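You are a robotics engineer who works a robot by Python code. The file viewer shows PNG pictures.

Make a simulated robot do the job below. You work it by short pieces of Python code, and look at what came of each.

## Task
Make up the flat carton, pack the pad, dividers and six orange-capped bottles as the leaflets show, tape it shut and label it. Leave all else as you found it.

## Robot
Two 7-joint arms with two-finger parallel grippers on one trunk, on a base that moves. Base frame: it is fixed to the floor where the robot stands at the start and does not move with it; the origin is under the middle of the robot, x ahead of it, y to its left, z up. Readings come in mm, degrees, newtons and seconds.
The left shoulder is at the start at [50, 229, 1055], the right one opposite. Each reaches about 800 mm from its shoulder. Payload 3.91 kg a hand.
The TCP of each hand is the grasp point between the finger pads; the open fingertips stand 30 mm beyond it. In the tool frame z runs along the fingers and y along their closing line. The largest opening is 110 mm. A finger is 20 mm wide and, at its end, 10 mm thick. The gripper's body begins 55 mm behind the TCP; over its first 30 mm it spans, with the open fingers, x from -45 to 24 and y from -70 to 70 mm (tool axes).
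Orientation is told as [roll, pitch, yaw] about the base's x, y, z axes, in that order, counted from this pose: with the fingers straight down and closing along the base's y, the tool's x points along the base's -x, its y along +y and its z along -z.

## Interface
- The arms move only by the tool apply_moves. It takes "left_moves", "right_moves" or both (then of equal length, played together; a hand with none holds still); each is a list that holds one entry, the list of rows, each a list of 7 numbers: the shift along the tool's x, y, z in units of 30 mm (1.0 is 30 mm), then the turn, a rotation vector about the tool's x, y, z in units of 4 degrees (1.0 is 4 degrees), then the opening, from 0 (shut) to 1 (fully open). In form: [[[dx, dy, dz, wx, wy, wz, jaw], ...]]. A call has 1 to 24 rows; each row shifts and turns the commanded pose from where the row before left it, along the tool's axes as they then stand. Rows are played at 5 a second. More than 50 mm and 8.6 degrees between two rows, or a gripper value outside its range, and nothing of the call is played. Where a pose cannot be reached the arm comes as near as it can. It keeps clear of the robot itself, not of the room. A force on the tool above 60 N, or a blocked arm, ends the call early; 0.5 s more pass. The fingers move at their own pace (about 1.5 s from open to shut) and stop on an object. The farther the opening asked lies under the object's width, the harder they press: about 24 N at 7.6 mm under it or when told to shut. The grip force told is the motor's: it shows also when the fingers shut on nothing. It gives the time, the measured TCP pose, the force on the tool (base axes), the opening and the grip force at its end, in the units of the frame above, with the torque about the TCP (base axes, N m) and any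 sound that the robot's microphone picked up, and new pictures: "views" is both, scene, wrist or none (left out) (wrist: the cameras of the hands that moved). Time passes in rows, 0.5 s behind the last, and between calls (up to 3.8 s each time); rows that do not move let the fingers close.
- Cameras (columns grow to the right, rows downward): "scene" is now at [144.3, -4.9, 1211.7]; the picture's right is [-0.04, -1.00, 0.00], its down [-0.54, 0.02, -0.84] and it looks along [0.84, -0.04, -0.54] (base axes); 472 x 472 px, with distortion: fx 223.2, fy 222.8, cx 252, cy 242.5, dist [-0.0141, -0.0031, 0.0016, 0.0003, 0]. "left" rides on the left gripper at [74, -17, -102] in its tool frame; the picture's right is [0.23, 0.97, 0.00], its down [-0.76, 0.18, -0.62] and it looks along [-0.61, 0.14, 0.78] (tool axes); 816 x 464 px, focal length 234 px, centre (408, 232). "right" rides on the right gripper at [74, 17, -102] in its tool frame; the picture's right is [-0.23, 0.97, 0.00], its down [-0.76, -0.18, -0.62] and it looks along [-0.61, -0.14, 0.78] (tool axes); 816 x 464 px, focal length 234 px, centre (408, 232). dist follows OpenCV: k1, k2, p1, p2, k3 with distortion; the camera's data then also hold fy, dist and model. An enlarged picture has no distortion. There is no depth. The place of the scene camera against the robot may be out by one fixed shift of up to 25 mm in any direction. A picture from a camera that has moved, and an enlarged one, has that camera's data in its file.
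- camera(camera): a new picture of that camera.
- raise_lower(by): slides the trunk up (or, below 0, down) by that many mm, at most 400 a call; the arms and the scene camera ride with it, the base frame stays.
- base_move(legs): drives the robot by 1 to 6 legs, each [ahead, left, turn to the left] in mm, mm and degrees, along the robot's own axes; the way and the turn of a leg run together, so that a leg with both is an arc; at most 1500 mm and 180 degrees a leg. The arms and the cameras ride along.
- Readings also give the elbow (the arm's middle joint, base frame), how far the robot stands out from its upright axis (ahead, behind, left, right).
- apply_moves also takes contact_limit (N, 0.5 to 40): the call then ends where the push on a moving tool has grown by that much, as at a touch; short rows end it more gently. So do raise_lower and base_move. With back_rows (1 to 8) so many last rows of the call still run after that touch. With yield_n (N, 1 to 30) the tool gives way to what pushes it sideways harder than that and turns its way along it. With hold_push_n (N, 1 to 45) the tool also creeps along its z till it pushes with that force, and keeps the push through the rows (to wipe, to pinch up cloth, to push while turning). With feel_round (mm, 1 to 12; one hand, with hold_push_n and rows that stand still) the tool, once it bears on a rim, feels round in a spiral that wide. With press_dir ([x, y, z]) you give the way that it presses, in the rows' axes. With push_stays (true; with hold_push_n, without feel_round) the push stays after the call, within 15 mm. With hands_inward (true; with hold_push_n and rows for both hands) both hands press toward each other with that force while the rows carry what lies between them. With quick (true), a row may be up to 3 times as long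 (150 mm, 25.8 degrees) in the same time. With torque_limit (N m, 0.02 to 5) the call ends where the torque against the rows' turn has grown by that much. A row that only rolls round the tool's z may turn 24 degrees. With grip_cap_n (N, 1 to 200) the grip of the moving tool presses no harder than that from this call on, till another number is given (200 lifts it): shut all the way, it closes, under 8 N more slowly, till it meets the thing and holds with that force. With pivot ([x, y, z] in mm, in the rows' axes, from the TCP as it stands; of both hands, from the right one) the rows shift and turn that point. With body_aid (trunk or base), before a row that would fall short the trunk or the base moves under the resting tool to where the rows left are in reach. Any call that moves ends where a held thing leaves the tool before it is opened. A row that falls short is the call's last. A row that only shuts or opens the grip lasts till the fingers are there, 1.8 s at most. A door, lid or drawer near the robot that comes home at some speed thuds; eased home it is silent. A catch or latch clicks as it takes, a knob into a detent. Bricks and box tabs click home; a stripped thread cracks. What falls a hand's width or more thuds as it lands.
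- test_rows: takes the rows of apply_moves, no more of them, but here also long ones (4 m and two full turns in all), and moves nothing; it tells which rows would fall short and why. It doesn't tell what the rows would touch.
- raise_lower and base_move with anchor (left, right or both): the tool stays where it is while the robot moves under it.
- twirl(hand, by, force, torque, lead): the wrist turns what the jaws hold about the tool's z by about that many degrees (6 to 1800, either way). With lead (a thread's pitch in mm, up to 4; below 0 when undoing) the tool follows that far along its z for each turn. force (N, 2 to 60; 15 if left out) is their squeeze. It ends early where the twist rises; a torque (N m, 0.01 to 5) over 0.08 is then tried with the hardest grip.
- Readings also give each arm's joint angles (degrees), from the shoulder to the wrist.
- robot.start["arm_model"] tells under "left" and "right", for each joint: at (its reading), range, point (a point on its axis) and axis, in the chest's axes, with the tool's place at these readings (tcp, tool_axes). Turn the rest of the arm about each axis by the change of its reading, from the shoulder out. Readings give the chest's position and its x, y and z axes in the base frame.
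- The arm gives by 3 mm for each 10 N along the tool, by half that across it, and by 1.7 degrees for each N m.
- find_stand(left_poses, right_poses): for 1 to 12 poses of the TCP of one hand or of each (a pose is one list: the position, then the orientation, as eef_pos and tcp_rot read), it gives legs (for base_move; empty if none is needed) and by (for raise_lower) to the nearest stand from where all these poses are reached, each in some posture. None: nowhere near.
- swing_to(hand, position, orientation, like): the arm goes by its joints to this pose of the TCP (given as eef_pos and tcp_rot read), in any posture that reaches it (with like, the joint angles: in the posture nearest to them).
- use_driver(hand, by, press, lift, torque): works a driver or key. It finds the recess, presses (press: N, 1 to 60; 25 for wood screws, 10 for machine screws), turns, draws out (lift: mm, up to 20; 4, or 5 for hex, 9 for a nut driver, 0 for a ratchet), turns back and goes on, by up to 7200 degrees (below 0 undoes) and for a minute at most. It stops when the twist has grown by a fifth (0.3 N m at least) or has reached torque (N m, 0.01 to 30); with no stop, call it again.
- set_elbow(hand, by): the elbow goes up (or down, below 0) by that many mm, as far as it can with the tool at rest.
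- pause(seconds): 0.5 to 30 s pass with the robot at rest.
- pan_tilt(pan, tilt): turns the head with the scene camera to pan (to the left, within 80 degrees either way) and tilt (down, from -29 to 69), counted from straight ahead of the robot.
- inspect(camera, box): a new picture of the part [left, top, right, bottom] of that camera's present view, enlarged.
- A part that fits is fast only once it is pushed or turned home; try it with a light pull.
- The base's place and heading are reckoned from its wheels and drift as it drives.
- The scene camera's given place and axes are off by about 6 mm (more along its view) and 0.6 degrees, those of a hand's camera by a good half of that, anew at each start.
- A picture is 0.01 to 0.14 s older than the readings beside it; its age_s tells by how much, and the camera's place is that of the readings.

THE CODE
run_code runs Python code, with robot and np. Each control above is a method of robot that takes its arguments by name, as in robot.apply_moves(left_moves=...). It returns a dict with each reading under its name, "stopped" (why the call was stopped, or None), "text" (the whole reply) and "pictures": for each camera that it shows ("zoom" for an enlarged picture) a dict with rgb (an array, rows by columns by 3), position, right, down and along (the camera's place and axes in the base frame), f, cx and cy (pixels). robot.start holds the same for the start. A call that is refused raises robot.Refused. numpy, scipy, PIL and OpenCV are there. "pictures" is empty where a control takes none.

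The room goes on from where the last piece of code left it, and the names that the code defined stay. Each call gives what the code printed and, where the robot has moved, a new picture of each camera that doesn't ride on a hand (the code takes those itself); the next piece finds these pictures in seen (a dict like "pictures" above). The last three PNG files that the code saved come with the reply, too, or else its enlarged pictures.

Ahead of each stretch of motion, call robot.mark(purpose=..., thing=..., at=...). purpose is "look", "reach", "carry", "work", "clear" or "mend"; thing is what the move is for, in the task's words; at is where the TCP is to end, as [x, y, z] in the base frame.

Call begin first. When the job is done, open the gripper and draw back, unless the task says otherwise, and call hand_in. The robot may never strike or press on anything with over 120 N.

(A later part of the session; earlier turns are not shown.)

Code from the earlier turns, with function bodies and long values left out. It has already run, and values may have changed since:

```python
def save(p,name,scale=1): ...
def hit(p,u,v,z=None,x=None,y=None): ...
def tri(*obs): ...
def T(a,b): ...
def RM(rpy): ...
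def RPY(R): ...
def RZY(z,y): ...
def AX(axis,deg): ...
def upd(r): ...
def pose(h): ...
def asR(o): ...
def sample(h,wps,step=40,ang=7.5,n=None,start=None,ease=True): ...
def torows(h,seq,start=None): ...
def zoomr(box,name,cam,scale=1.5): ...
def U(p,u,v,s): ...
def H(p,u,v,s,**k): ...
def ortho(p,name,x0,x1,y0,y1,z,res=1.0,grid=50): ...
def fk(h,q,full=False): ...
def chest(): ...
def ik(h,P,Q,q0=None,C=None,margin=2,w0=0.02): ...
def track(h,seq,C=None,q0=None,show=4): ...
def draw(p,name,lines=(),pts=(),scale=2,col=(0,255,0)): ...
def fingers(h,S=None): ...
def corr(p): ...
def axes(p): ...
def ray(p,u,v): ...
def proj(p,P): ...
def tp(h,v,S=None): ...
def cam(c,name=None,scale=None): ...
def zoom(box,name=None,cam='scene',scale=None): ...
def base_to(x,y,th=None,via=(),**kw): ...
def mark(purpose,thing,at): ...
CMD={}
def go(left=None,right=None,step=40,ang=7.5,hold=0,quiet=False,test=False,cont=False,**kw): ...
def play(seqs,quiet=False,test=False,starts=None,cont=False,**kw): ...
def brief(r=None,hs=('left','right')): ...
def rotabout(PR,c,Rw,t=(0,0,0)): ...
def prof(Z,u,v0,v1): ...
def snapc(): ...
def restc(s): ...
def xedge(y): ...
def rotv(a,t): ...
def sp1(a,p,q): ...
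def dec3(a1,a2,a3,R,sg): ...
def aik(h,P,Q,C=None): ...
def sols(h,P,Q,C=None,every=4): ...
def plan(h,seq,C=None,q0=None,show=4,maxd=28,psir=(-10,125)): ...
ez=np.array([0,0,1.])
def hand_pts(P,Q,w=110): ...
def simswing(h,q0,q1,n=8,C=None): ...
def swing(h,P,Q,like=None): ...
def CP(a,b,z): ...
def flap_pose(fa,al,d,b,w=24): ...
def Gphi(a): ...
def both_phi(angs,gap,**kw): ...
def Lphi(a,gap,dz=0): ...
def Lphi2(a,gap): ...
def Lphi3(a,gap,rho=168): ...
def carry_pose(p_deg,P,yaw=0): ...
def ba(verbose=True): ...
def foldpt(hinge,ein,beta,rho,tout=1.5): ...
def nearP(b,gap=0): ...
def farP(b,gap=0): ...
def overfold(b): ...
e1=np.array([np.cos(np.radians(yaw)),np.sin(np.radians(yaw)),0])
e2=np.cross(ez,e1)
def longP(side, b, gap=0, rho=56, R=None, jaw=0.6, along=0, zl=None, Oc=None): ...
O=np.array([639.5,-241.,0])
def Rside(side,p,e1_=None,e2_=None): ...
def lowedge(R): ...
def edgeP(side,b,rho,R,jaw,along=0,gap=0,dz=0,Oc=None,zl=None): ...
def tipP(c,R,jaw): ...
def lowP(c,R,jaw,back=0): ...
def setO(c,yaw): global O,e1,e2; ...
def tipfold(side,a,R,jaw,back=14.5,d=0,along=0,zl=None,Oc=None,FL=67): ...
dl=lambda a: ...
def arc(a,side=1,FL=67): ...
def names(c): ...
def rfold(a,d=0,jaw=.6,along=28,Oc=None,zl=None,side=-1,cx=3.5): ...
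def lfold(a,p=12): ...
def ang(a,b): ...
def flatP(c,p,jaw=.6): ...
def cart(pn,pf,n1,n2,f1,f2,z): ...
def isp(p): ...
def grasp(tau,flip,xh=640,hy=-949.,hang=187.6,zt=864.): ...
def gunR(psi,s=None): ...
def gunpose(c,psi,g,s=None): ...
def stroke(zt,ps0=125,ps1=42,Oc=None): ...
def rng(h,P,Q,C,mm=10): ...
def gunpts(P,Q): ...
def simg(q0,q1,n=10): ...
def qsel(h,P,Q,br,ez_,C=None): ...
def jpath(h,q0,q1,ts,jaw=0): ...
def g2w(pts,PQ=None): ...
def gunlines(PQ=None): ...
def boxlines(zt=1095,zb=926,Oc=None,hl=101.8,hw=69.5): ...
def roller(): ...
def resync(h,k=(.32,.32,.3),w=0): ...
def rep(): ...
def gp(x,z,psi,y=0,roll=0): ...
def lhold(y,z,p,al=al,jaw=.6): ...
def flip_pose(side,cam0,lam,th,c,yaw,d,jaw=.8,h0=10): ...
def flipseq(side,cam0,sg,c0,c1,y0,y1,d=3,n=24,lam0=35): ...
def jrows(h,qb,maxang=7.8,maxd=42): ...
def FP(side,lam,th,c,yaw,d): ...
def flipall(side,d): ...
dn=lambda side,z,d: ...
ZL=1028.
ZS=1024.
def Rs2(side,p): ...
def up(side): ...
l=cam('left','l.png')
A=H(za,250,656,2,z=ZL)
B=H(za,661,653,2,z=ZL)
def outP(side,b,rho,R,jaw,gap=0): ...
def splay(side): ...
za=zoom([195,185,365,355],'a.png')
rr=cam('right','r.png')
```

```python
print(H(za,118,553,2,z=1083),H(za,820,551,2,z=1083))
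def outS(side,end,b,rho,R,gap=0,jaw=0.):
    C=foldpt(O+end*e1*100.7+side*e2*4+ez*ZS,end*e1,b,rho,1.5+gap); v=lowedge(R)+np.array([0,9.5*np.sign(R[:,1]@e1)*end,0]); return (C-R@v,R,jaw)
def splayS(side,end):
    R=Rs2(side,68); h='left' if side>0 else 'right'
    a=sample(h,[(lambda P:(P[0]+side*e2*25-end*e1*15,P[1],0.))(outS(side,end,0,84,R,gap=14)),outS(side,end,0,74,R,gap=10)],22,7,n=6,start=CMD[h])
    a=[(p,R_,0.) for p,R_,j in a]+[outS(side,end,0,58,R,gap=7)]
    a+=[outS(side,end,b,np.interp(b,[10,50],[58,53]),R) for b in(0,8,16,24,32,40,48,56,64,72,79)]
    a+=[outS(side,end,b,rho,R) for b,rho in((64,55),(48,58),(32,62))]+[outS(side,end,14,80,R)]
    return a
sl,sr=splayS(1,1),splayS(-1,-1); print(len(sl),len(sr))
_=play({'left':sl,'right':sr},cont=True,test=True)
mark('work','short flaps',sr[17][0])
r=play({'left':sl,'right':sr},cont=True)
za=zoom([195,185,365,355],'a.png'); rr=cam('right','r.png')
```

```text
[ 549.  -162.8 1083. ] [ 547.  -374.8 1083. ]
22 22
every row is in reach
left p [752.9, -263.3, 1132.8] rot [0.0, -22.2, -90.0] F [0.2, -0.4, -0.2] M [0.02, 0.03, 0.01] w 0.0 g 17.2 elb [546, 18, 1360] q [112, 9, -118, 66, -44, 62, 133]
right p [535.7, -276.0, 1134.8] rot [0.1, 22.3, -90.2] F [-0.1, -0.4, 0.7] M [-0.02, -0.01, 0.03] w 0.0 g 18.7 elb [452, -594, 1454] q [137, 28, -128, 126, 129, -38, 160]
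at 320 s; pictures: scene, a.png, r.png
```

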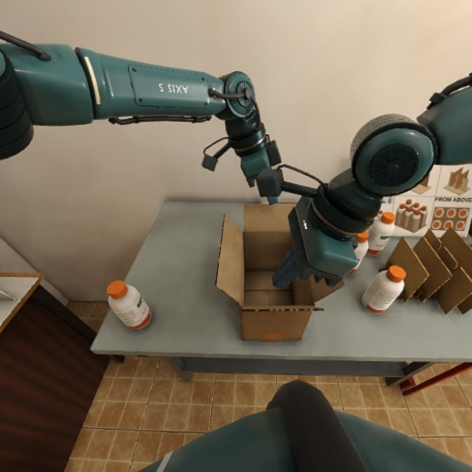

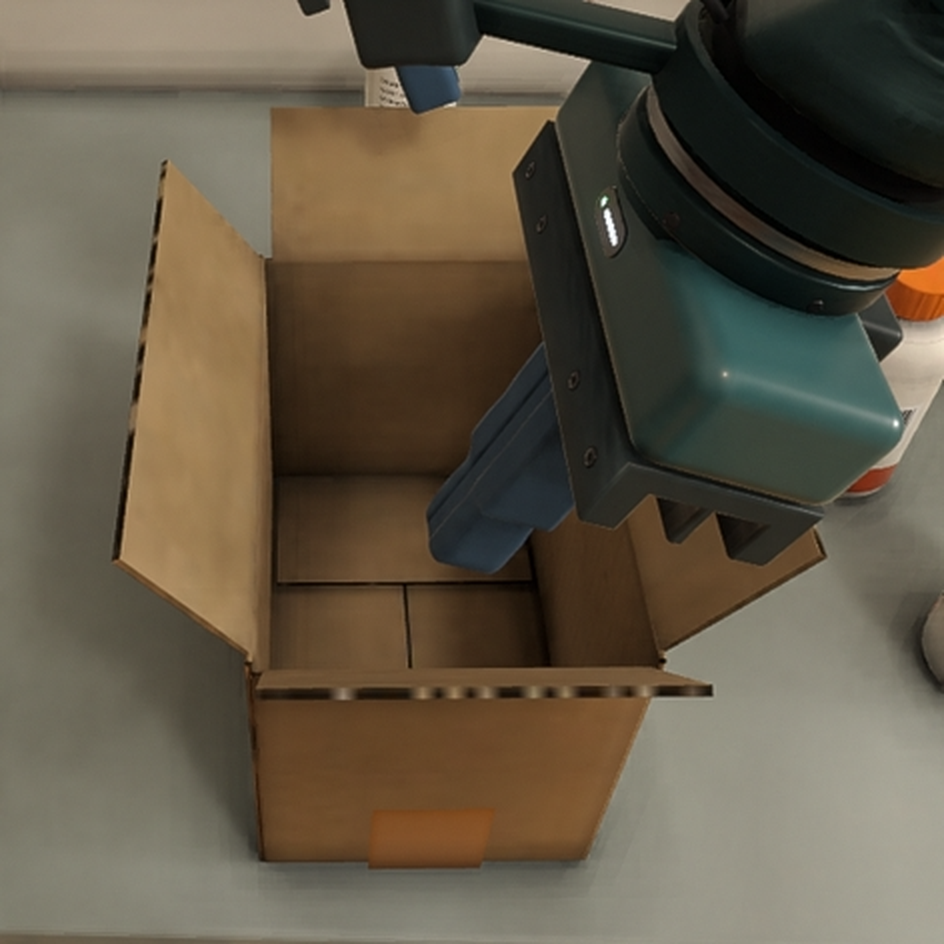

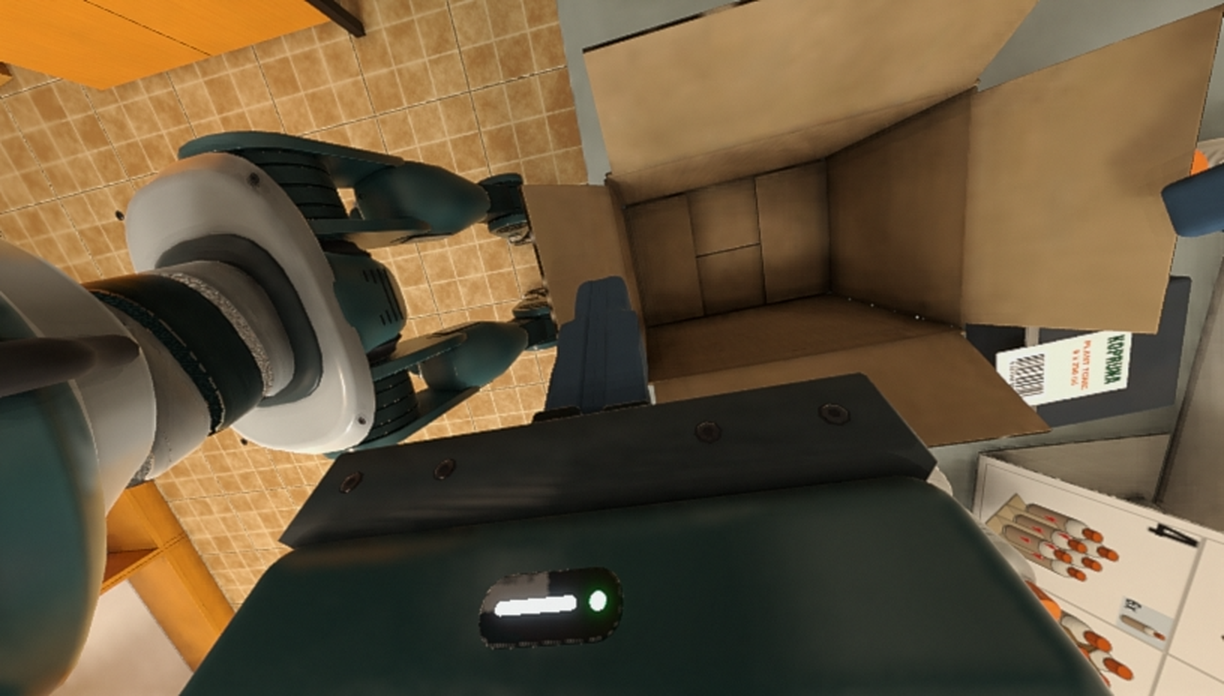

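```python
Wr=[([560,-340,1175],RM([0,16,-70]),.1),([630,-610,1090],RM([0,0,-2]),.3)]
Wl=[([740,-200,1175],RM([0,-15,-115]),.1),([668,25,1170],RM([0,0,180]),.3)]
_=go(left=Wl,right=Wr,test=True)
mark('reach','pad',[696,-771.5,1010])
r=go(left=Wl,right=Wr,step=42,ang=8)
sc=snapc(); r=base_to(270,-400,0); restc(sc)
rr=cam('right','r.png'); s=cam('scene','s.png')
```

```text
every row is in reach
left p [667.2, 25.1, 1173.6] rot [-0.1, -0.2, 179.7] F [-0.5, 0.9, 0.3] M [-0.01, -0.02, 0.03] w 32.5 g 0.1 elb [438, 216, 1368] q [124, 50, -117, 98, -69, 88, 42]
right p [627.5, -609.9, 1090.6] rot [-0.5, 0.3, -2.0] F [-0.5, -0.6, 0.3] M [0.01, 0.0, 0.03] w 33.0 g 0.0 elb [363, -752, 1312] q [121, 68, -123, 105, 99, -84, 34]
left p [736.0, -136.1, 1171.4] rot [0.0, -0.2, -180.1] F [-0.6, 0.0, -0.9] M [0.0, -0.02, -0.01] w 32.5 g 0.1 elb [502, 52, 1368] q [124, 50, -117, 98, -69, 88, 42]
right p [697.2, -772.1, 1092.6] rot [-0.4, 0.3, -1.8] F [0.3, -0.3, 0.7] M [-0.03, 0.02, 0.0] w 33.0 g 0.0 elb [437, -915, 1312] q [121, 68, -123, 105, 100, -84, 34]
base [269.1, -401.7, -0.0] chest [269.2, -402.3, 1254.8]
at 325 s; pictures: scene, r.png, s.png
```

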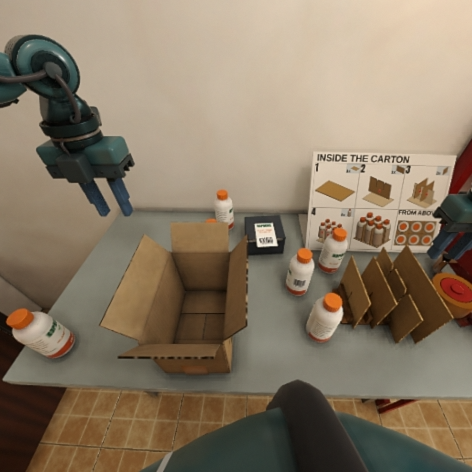

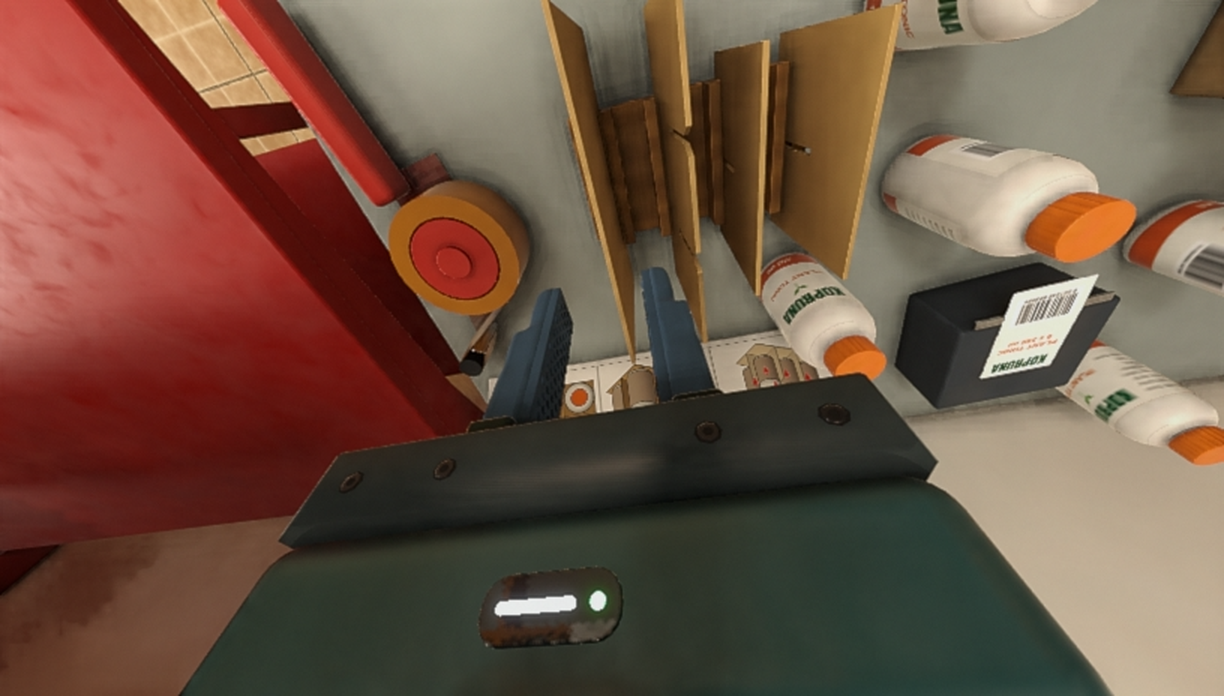

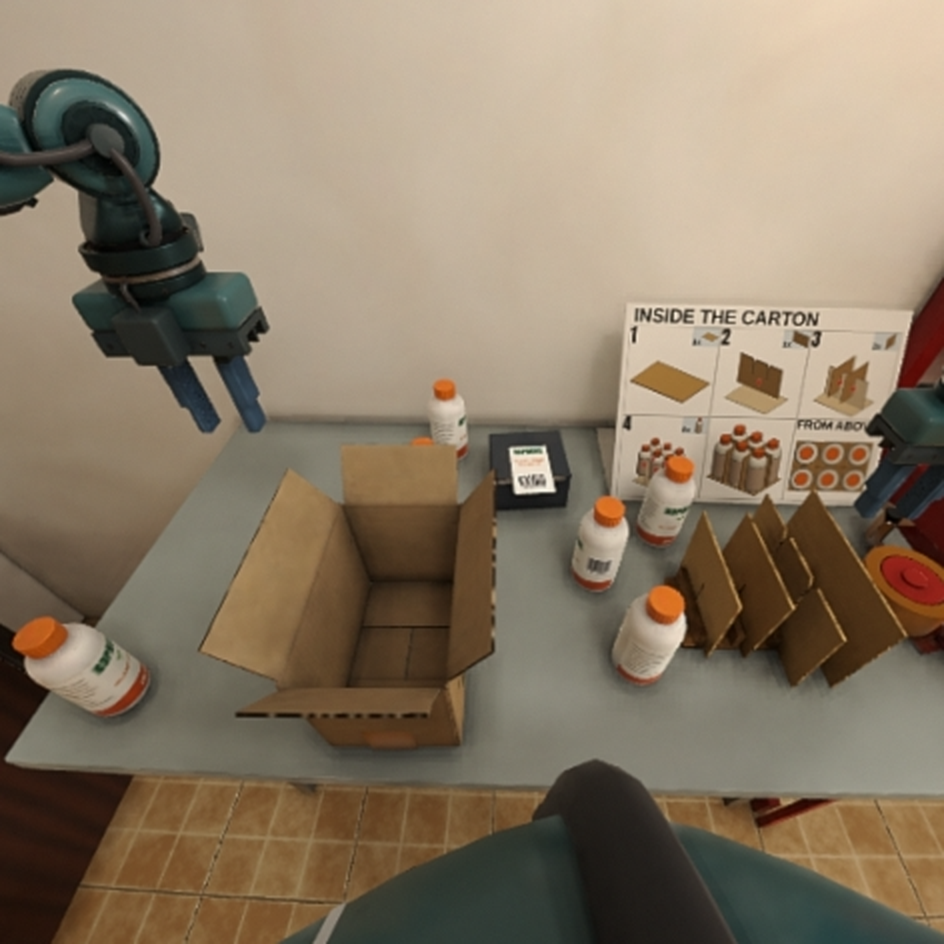

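```python
zl_=zoom([300,140,465,260],'a.png',scale=2.4); zr=zoom([330,235,465,350],'b.png',scale=2.4); zc=zoom([110,215,270,380],'c.png',scale=2.4)
```

```text
at 325 s; pictures: a.png, b.png, c.png
```

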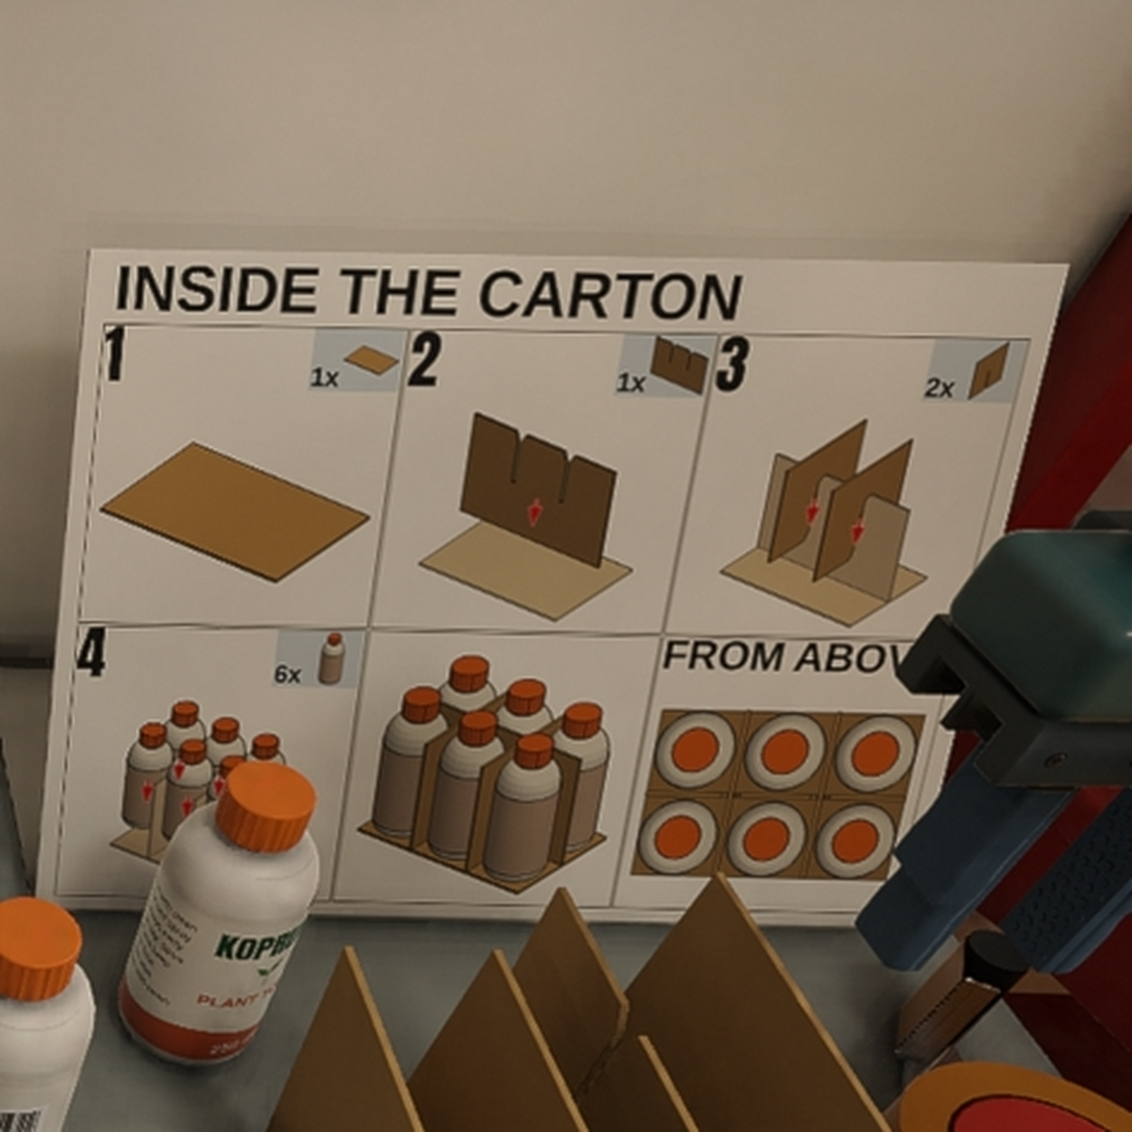

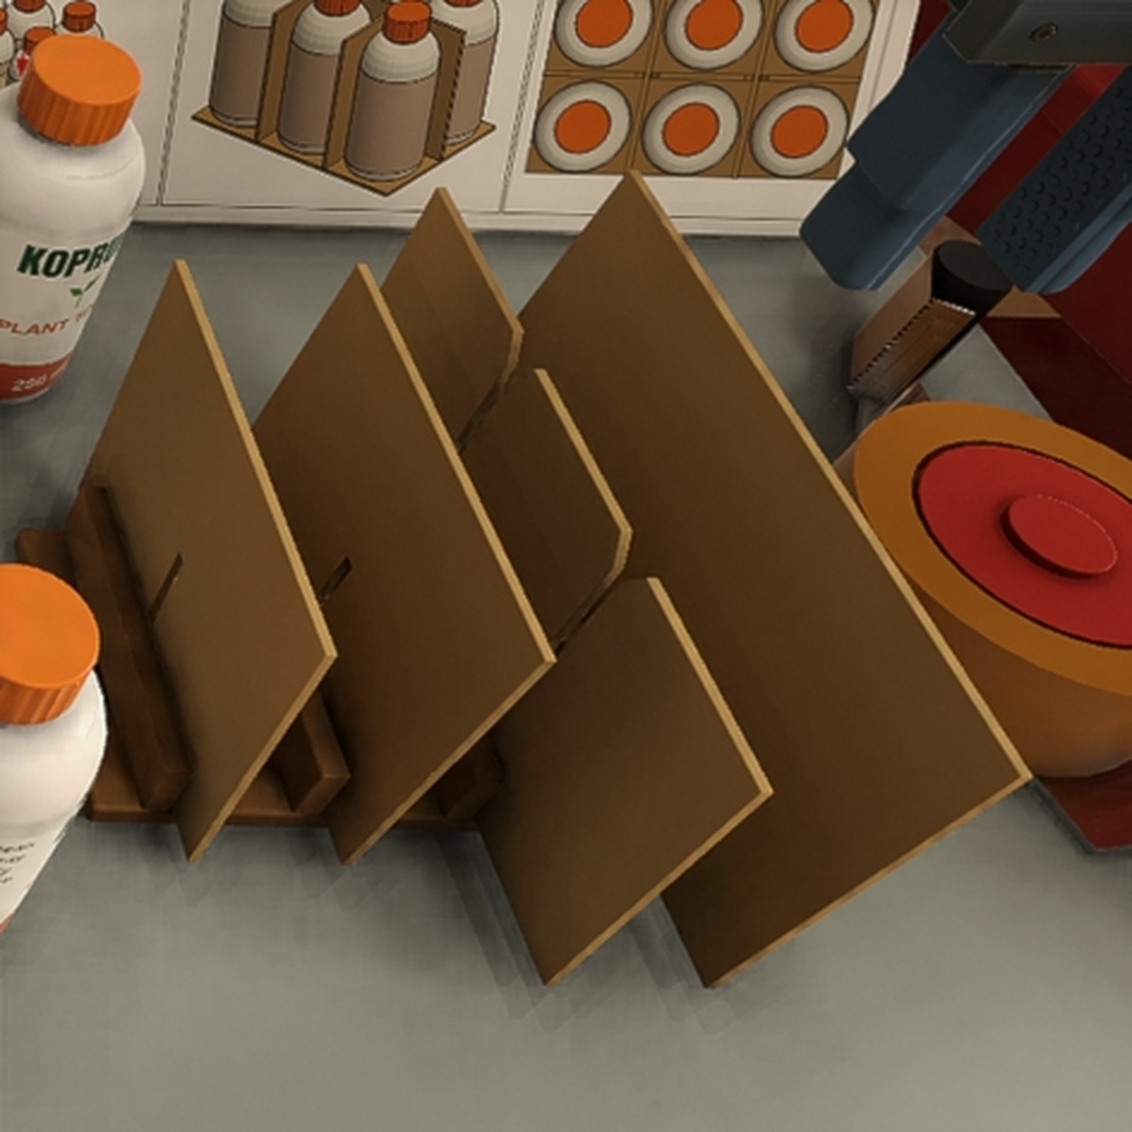

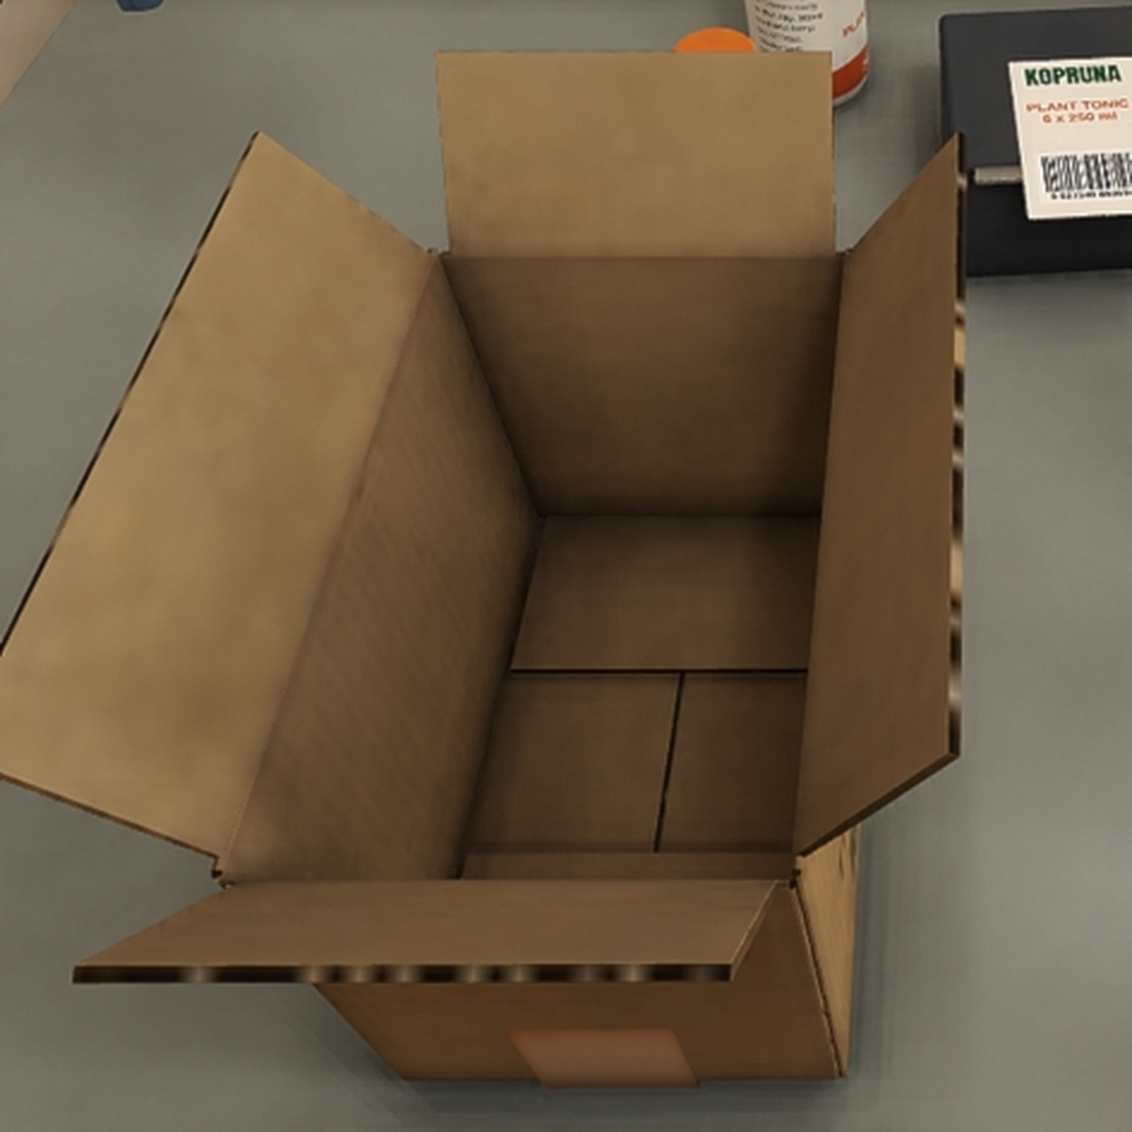

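```python
Zr=lambda u,v:U(zr,u,v,2.4); Rr_u=lambda u,v:U(rr,u,v,1.5)
print('pad',tri(Zr(1026,777),Rr_u(545,1)),tri(Zr(633,172),Rr_u(632,360)),H(zr,710,987,2.4,z=865))
print('long',H(zr,768,793,2.4,z=985),tri(Zr(442,189),Rr_u(704,342)),H(zr,549,984,2.4,z=865))
print('s2',tri(Zr(551,660),Rr_u(766,42)),tri(Zr(362,265),Rr_u(757,293)),H(zr,346,865,2.4,z=865))
print('s1',tri(Zr(332,656),Rr_u(897,7)),tri(Zr(181,261),Rr_u(845,277)),H(zr,192,861,2.4,z=865))
print('padtop@994',H(rr,545,1,1.5,z=994.5),H(rr,632,360,1.5,z=994.5),H(zr,1026,777,2.4,z=994.5),H(zr,633,172,2.4,z=994.5))
for n,(u,v,z) in dict(Ln=(218,873,ZL),Rn=(796,873,ZL),Lf=(431,251,ZL+1),Rf=(847,253,ZL+1),farL=(443,257,ZS),farR=(840,258,ZS),floorFL=(540,516,866.7),seam1=(682,673,862.2),seam2=(657,851,862.2),nearbotR=(845,1075,861),nearbotL=(404,1078,863)).items(): print(n,H(zc,u,v,2.4,z=z))
```

```text
pad (array([ 596.3, -770.6,  994.9]), [0.1, 0.1]) (array([ 792.5, -778.5,  992.6]), [0.8, 0.8]) [ 596.5 -766.   865. ]
long [ 597.4 -716.7  985. ] (array([ 795.1, -724.1,  983.6]), [0.1, 0.1]) [ 597.6 -720.9  865. ]
s2 (array([ 632.2, -681.3,  985.3]), [0.1, 0.1]) (array([ 762.3, -685.9,  984.6]), [0.6, 0.6]) [ 632.1 -676.6  865. ]
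s1 (array([ 634.5, -627.6,  984.4]), [0.4, 0.4]) (array([ 763.6, -631.6,  985.5]), [0.5, 0.5]) [ 633.6 -631.4  865. ]
padtop@994 [ 596.3 -770.5  994.5] [ 790.  -778.2  994.5] [ 596.4 -771.1  994.5] [ 791.7 -777.   994.5]
Ln [ 543.4 -201.6 1028. ]
Rn [ 542.5 -338.2 1028. ]
Lf [ 741.2 -202.1 1029. ]
Rf [ 739.4 -338.5 1029. ]
farL [ 743.1 -204.3 1024. ]
farR [ 741.7 -335.7 1024. ]
floorFL [ 743.8 -202.8  866.7]
seam1 [ 677.6 -268.7  862.2]
seam2 [ 611.8 -269.1  862.2]
nearbotR [ 542.4 -338.3  861. ]
nearbotL [ 542.1 -200.3  863. ]
at 325 s; pictures: none, as the robot has not moved
```

```python
setO((642.3,-270.0),-0.3)
Rp=RM([1.0,0,-2.15]); top=np.array([694,-774.3,994.])
Gp=top-Rp[:,2]*(30-14)
print(Rp[:,2]*100,Gp)
r=go(right=[(Gp+ez*30,Rp,.22),(Gp,Rp,.2)],step=25)
za=zoom([300,100,520,260],'a.png','right')
```

```text
[   0.1    1.7 -100. ] [ 694.  -774.6 1010. ]
right p [694.1, -775.0, 1010.2] rot [1.1, 0.2, -2.1] F [-0.1, 0.5, -0.2] M [0.0, 0.02, 0.0] w 22.0 g 0.1 elb [441, -919, 1288] q [110, 69, -125, 104, 94, -72, 34]
at 327 s; pictures: scene, a.png
```

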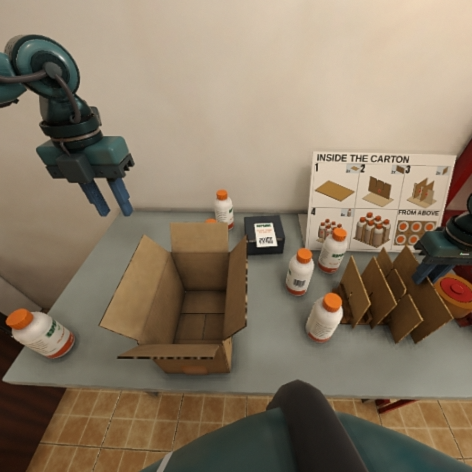

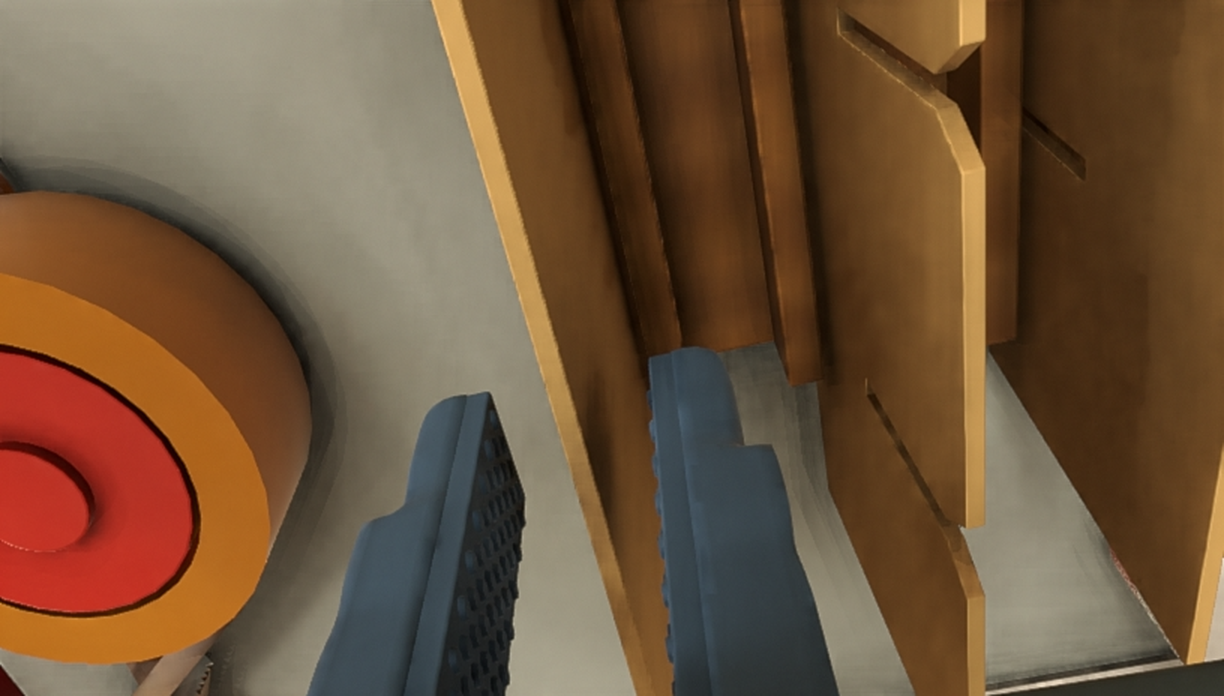

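```python
r=go(right=[(Gp,Rp,0)],cont=True)
Pg=pose('right'); mark('carry','pad',O+ez*1010)
# pad in the tool frame: top edge 16 mm beyond the TCP
def padpts(PQ=None,L=194.5,Hh=129.5,z0=16,x0=0):
    P,Q=PQ or pose('right'); return np.array([(x0+L/2,0,z0),(x0-L/2,0,z0),(x0-L/2,0,z0+Hh),(x0+L/2,0,z0+Hh),(x0+L/2,0,z0)])@Q.T+P
Rt=RZY(-ez*np.cos(np.radians(17))+e2*np.sin(np.radians(17)),e2)
def padP(zb,y=57,x=0,R=Rt): return (O+e1*x+e2*y+ez*zb-R[:,2]*145.5,R,0)
W=[(Gp+ez*45,Rp,0),(Gp+np.array([-3,8,150]),Rp,0),([665,-560,1245],RM([8,0,-1]),0),padP(1105,y=40),padP(1055,y=54)]
_=go(right=W,cont=True,test=True)
r=go(right=W[:1],cont=True,step=18)
r=go(right=W[1:],cont=True,step=42)
zc=zoom([130,170,330,370],'c.png',scale=2.4); draw(zc,'c.png',[padpts()]+boxlines(zt=ZS,zb=866.7,hl=99.2,hw=66.9)[:6],scale=2.4)
rr=cam('right','r.png'); l=cam('left','l.png'); draw(l,'l.png',[padpts()]+boxlines(zt=ZS,zb=866.7,hl=99.2,hw=66.9)[:6],scale=1.5)
```

```text
right p [694.4, -774.0, 1010.4] rot [1.2, 0.3, -2.1] F [-0.4, 1.7, 0.0] M [0.2, 0.0, -0.04] w 2.3 g 23.9 elb [443, -915, 1285] q [110, 69, -125, 104, 94, -72, 34]
every row is in reach
right p [694.2, -775.4, 1052.3] rot [1.0, 0.3, -2.1] F [0.0, -0.4, -0.3] M [-0.01, 0.02, -0.02] w 1.7 g 23.7 elb [433, -920, 1295] q [114, 70, -122, 105, 96, -79, 34]
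right p [642.7, -258.8, 1193.3] rot [17.3, -0.1, -0.3] F [0.2, 0.1, -0.4] M [-0.04, 0.01, 0.0] w 1.7 g 24.6 elb [589, -610, 1404] q [120, -1, -100, 88, 123, -65, 83]
at 333 s; pictures: scene, c.png, r.png, l.png
```

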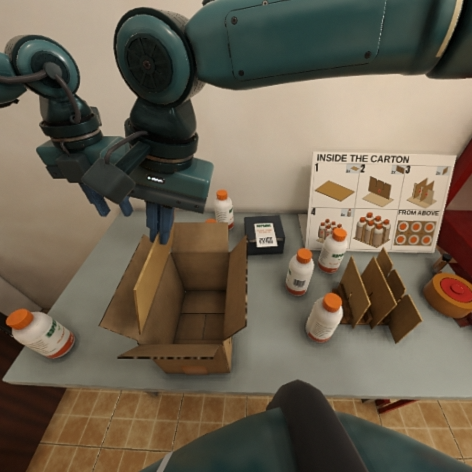

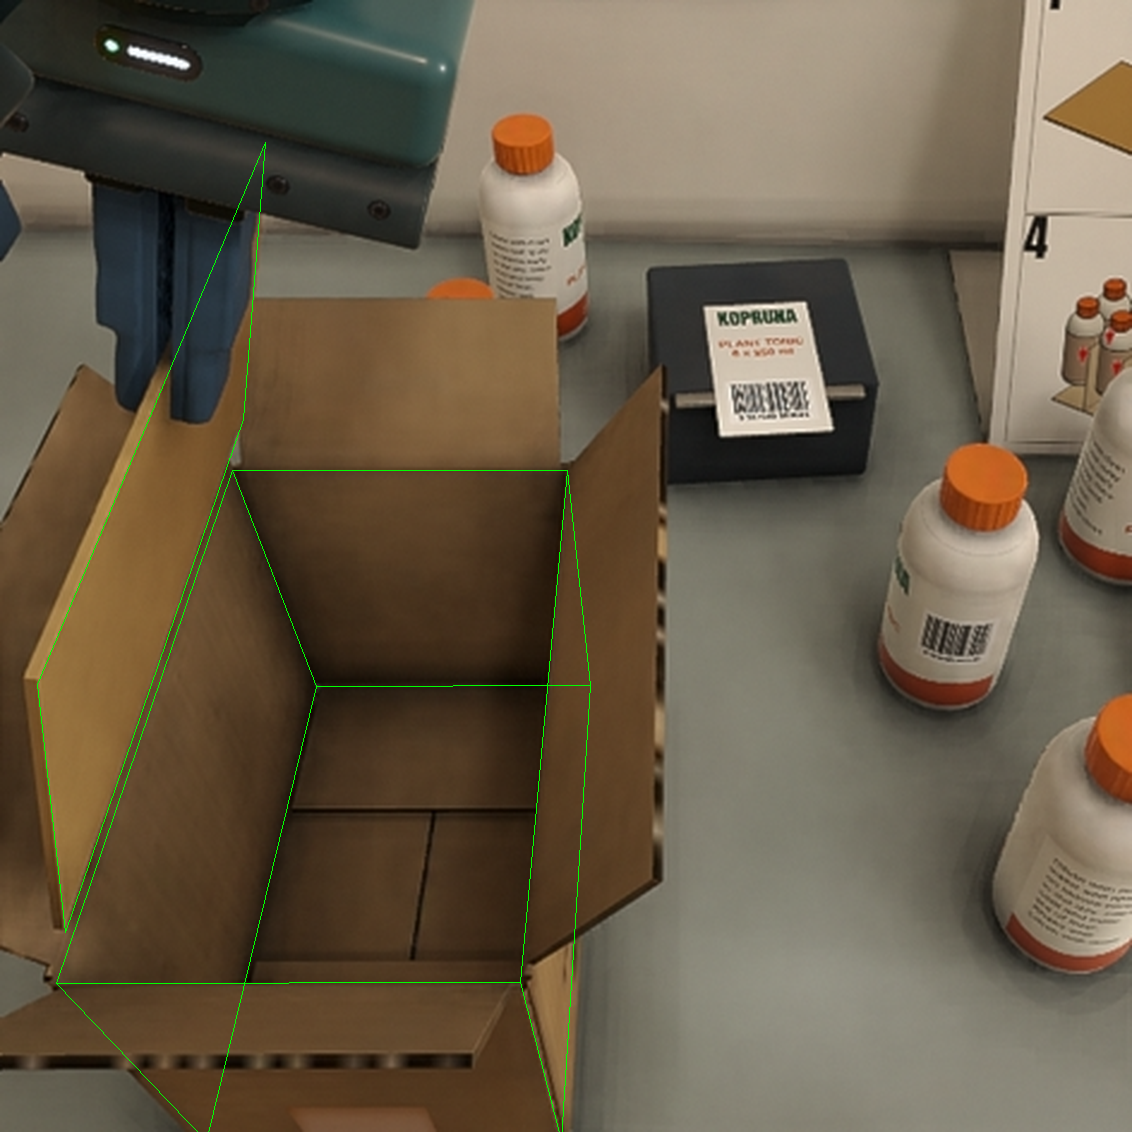

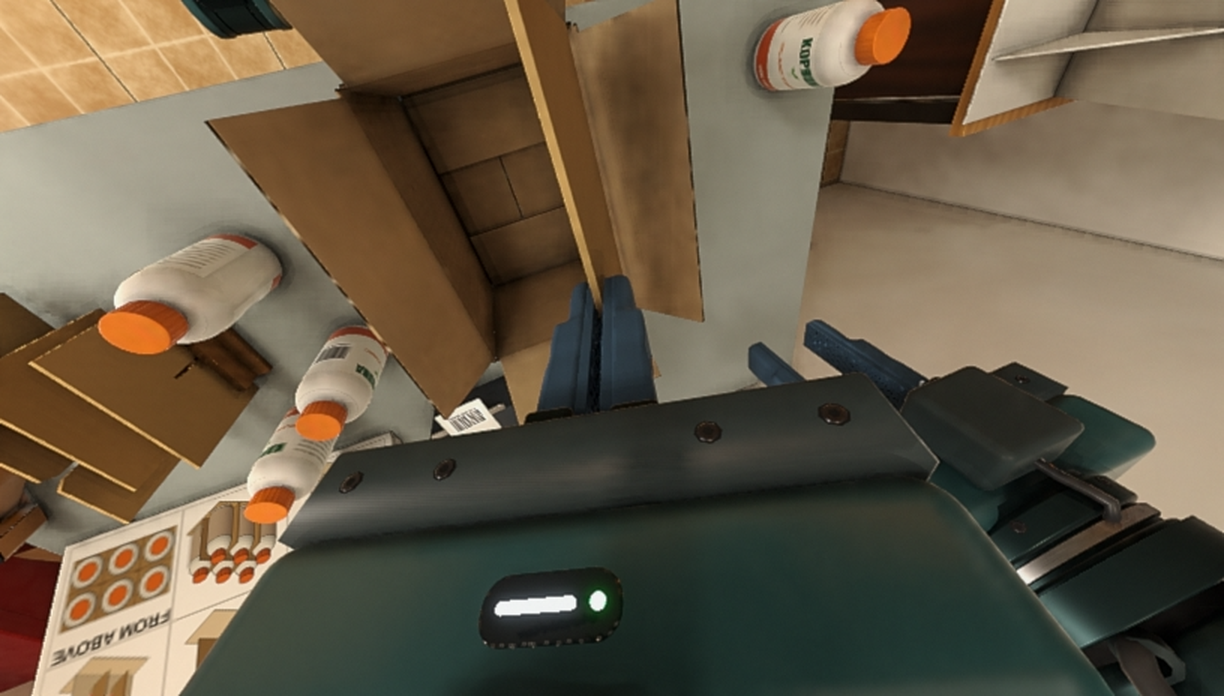

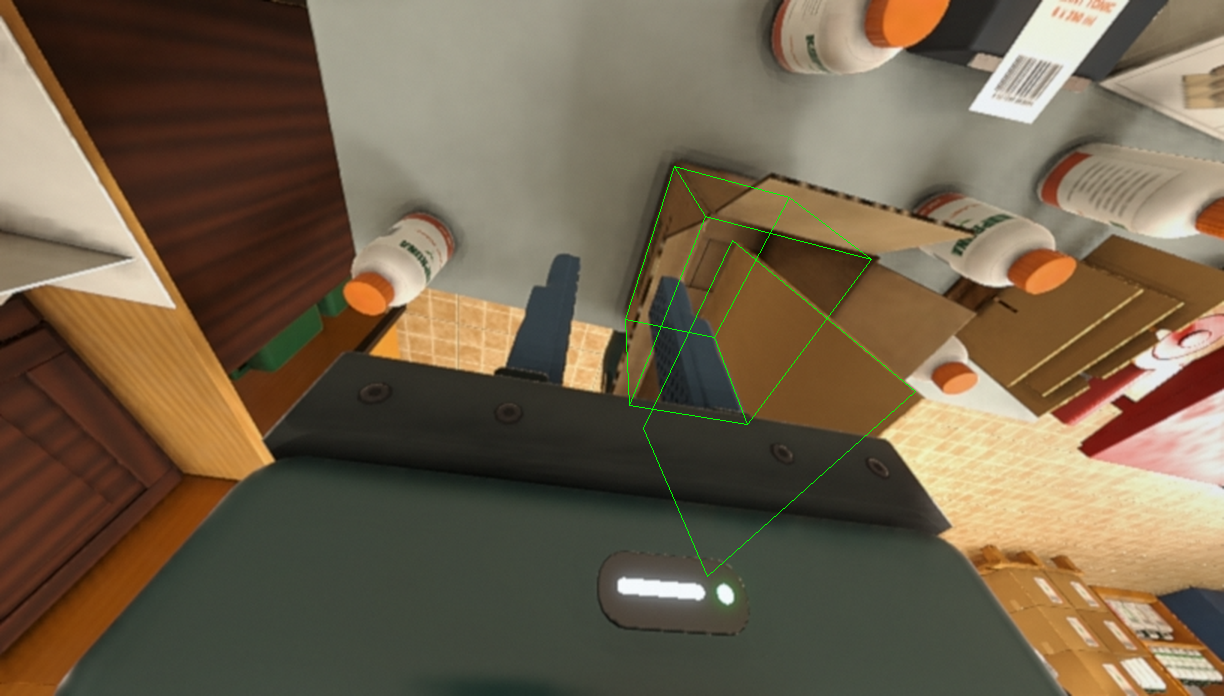

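```python
r=go(right=[padP(1008,y=55)],cont=True,step=12,contact_limit=4)
if not r['stopped']:
    r=go(right=[padP(880,y=56.5)],cont=True,step=22)
    r=go(right=[padP(867.5,y=56.5)],cont=True,step=5,contact_limit=4)
zc=zoom([110,200,290,380],'c.png',scale=2.4); draw(zc,'c.png',[padpts()]+boxlines(zt=ZS,zb=866.7,hl=99.2,hw=66.9)[:2],scale=2.4)
rr=cam('right','r.png')
```

```text
right p [643.1, -258.7, 1146.7] rot [17.3, -0.1, -0.3] F [0.3, -0.2, -0.1] M [-0.01, 0.01, 0.01] w 1.7 g 24.0 elb [598, -605, 1389] q [117, -2, -104, 90, 119, -59, 84]
right p [643.9, -255.9, 1018.4] rot [17.3, -0.1, -0.3] F [0.6, -0.8, -0.6] M [0.0, -0.01, 0.0] w 1.7 g 24.3 elb [615, -584, 1332] q [106, -6, -116, 90, 109, -46, 88]
right p [643.2, -255.7, 1005.6] rot [17.4, -0.1, -0.3] F [0.6, 0.4, 0.0] M [0.02, -0.04, 0.01] w 1.7 g 24.1 elb [618, -580, 1324] q [105, -7, -118, 90, 107, -44, 89]
at 338 s; pictures: scene, c.png, r.png
```

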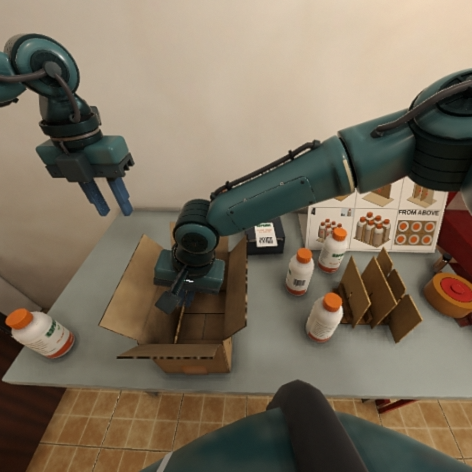

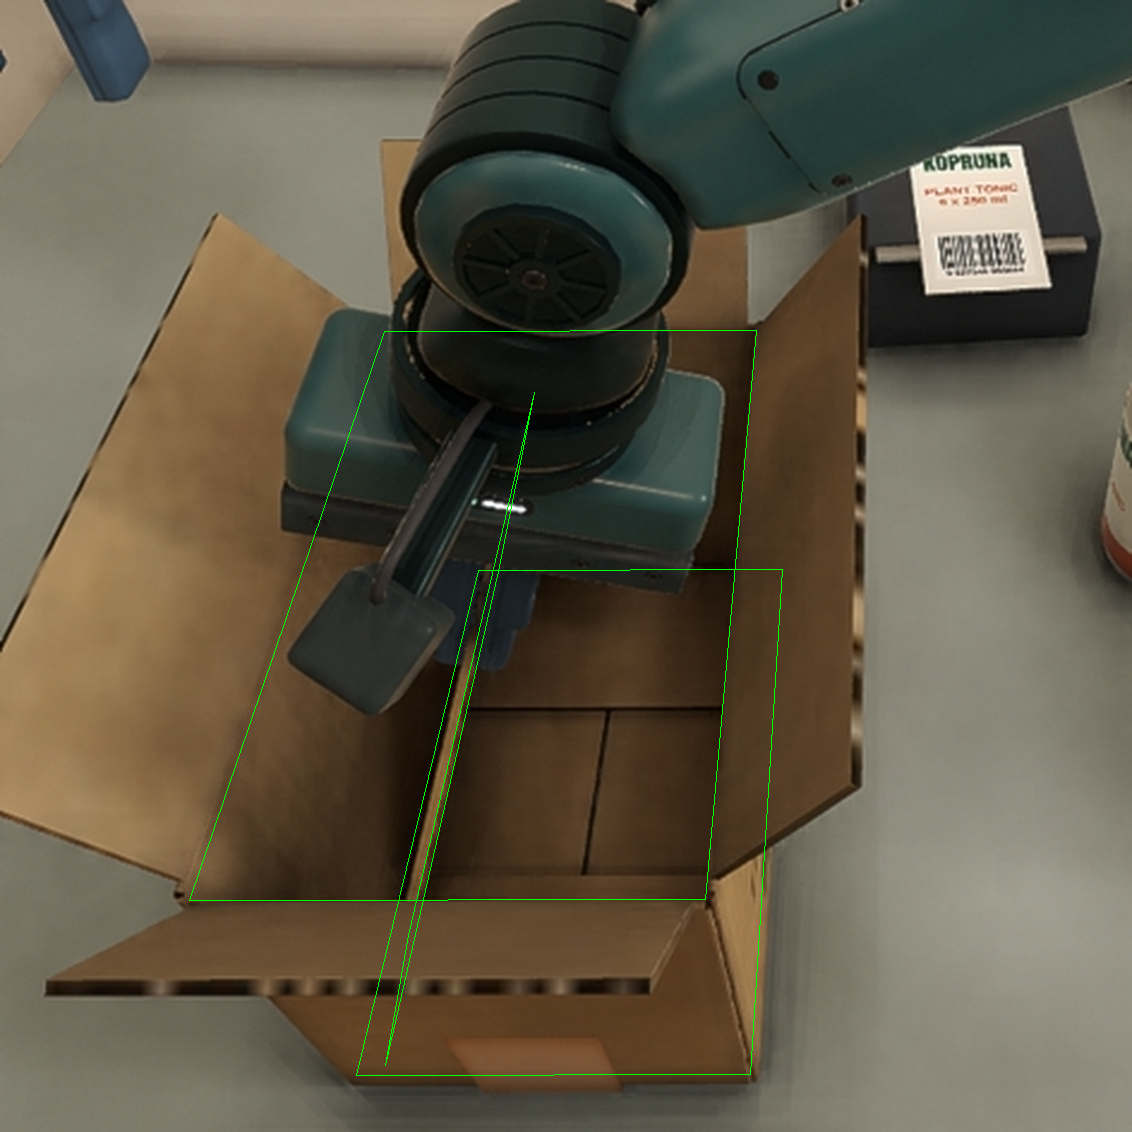

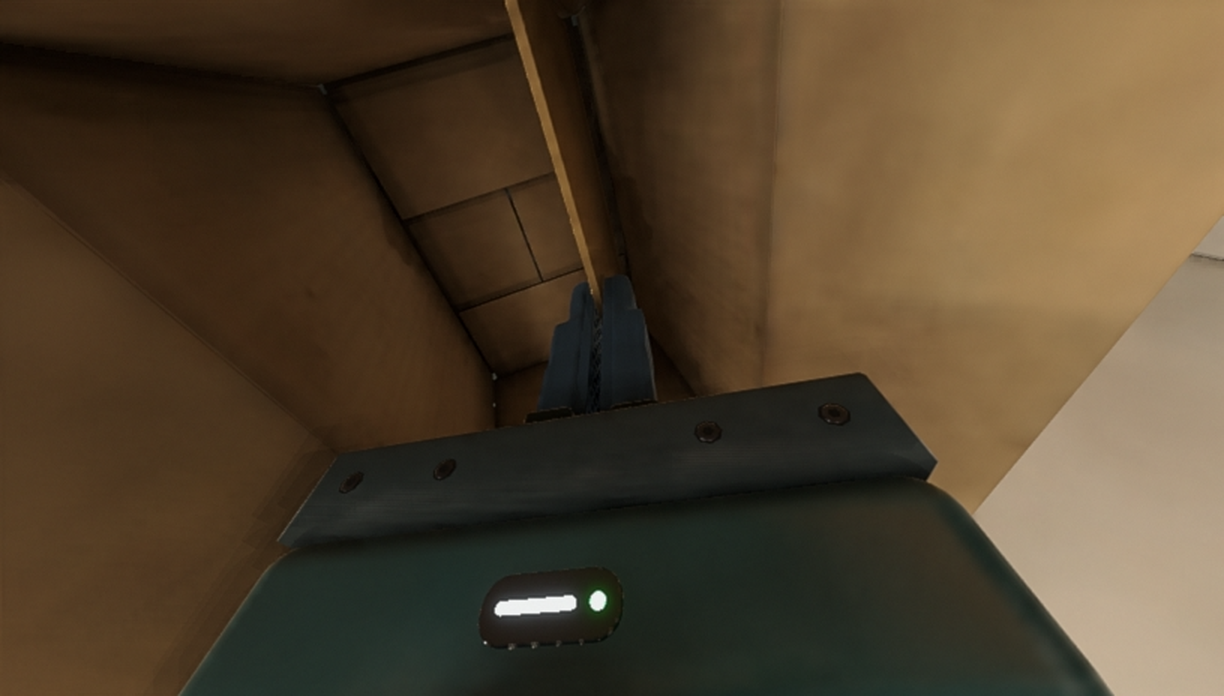

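```python
p,R=CMD['right']; mark('clear','pad',p+ez*150)
r=play({'right':[(p,R,.2),(p,R,.42),(p,R,.42),(p-R[:,2]*8,R,.42),(p-R[:,2]*17,R,.42),(p-R[:,2]*30+e2*4,R,.4),(p+ez*60-e2*8,R,.35),(p+ez*95-e2*14,R,.3),(p+ez*125-e2*35,R,.25)]},cont=True)
rr=cam('right','r.png'); zc=zoom([130,230,270,370],'c.png',scale=2.4)
```

```text
right p [641.5, -290.7, 1133.3] rot [17.1, 0.2, -0.2] F [0.2, -0.1, 0.2] M [-0.05, 0.0, -0.01] w 28.0 g 0.1 elb [600, -634, 1389] q [117, 4, -106, 97, 118, -57, 85]
at 341 s; pictures: scene, r.png, c.png
```

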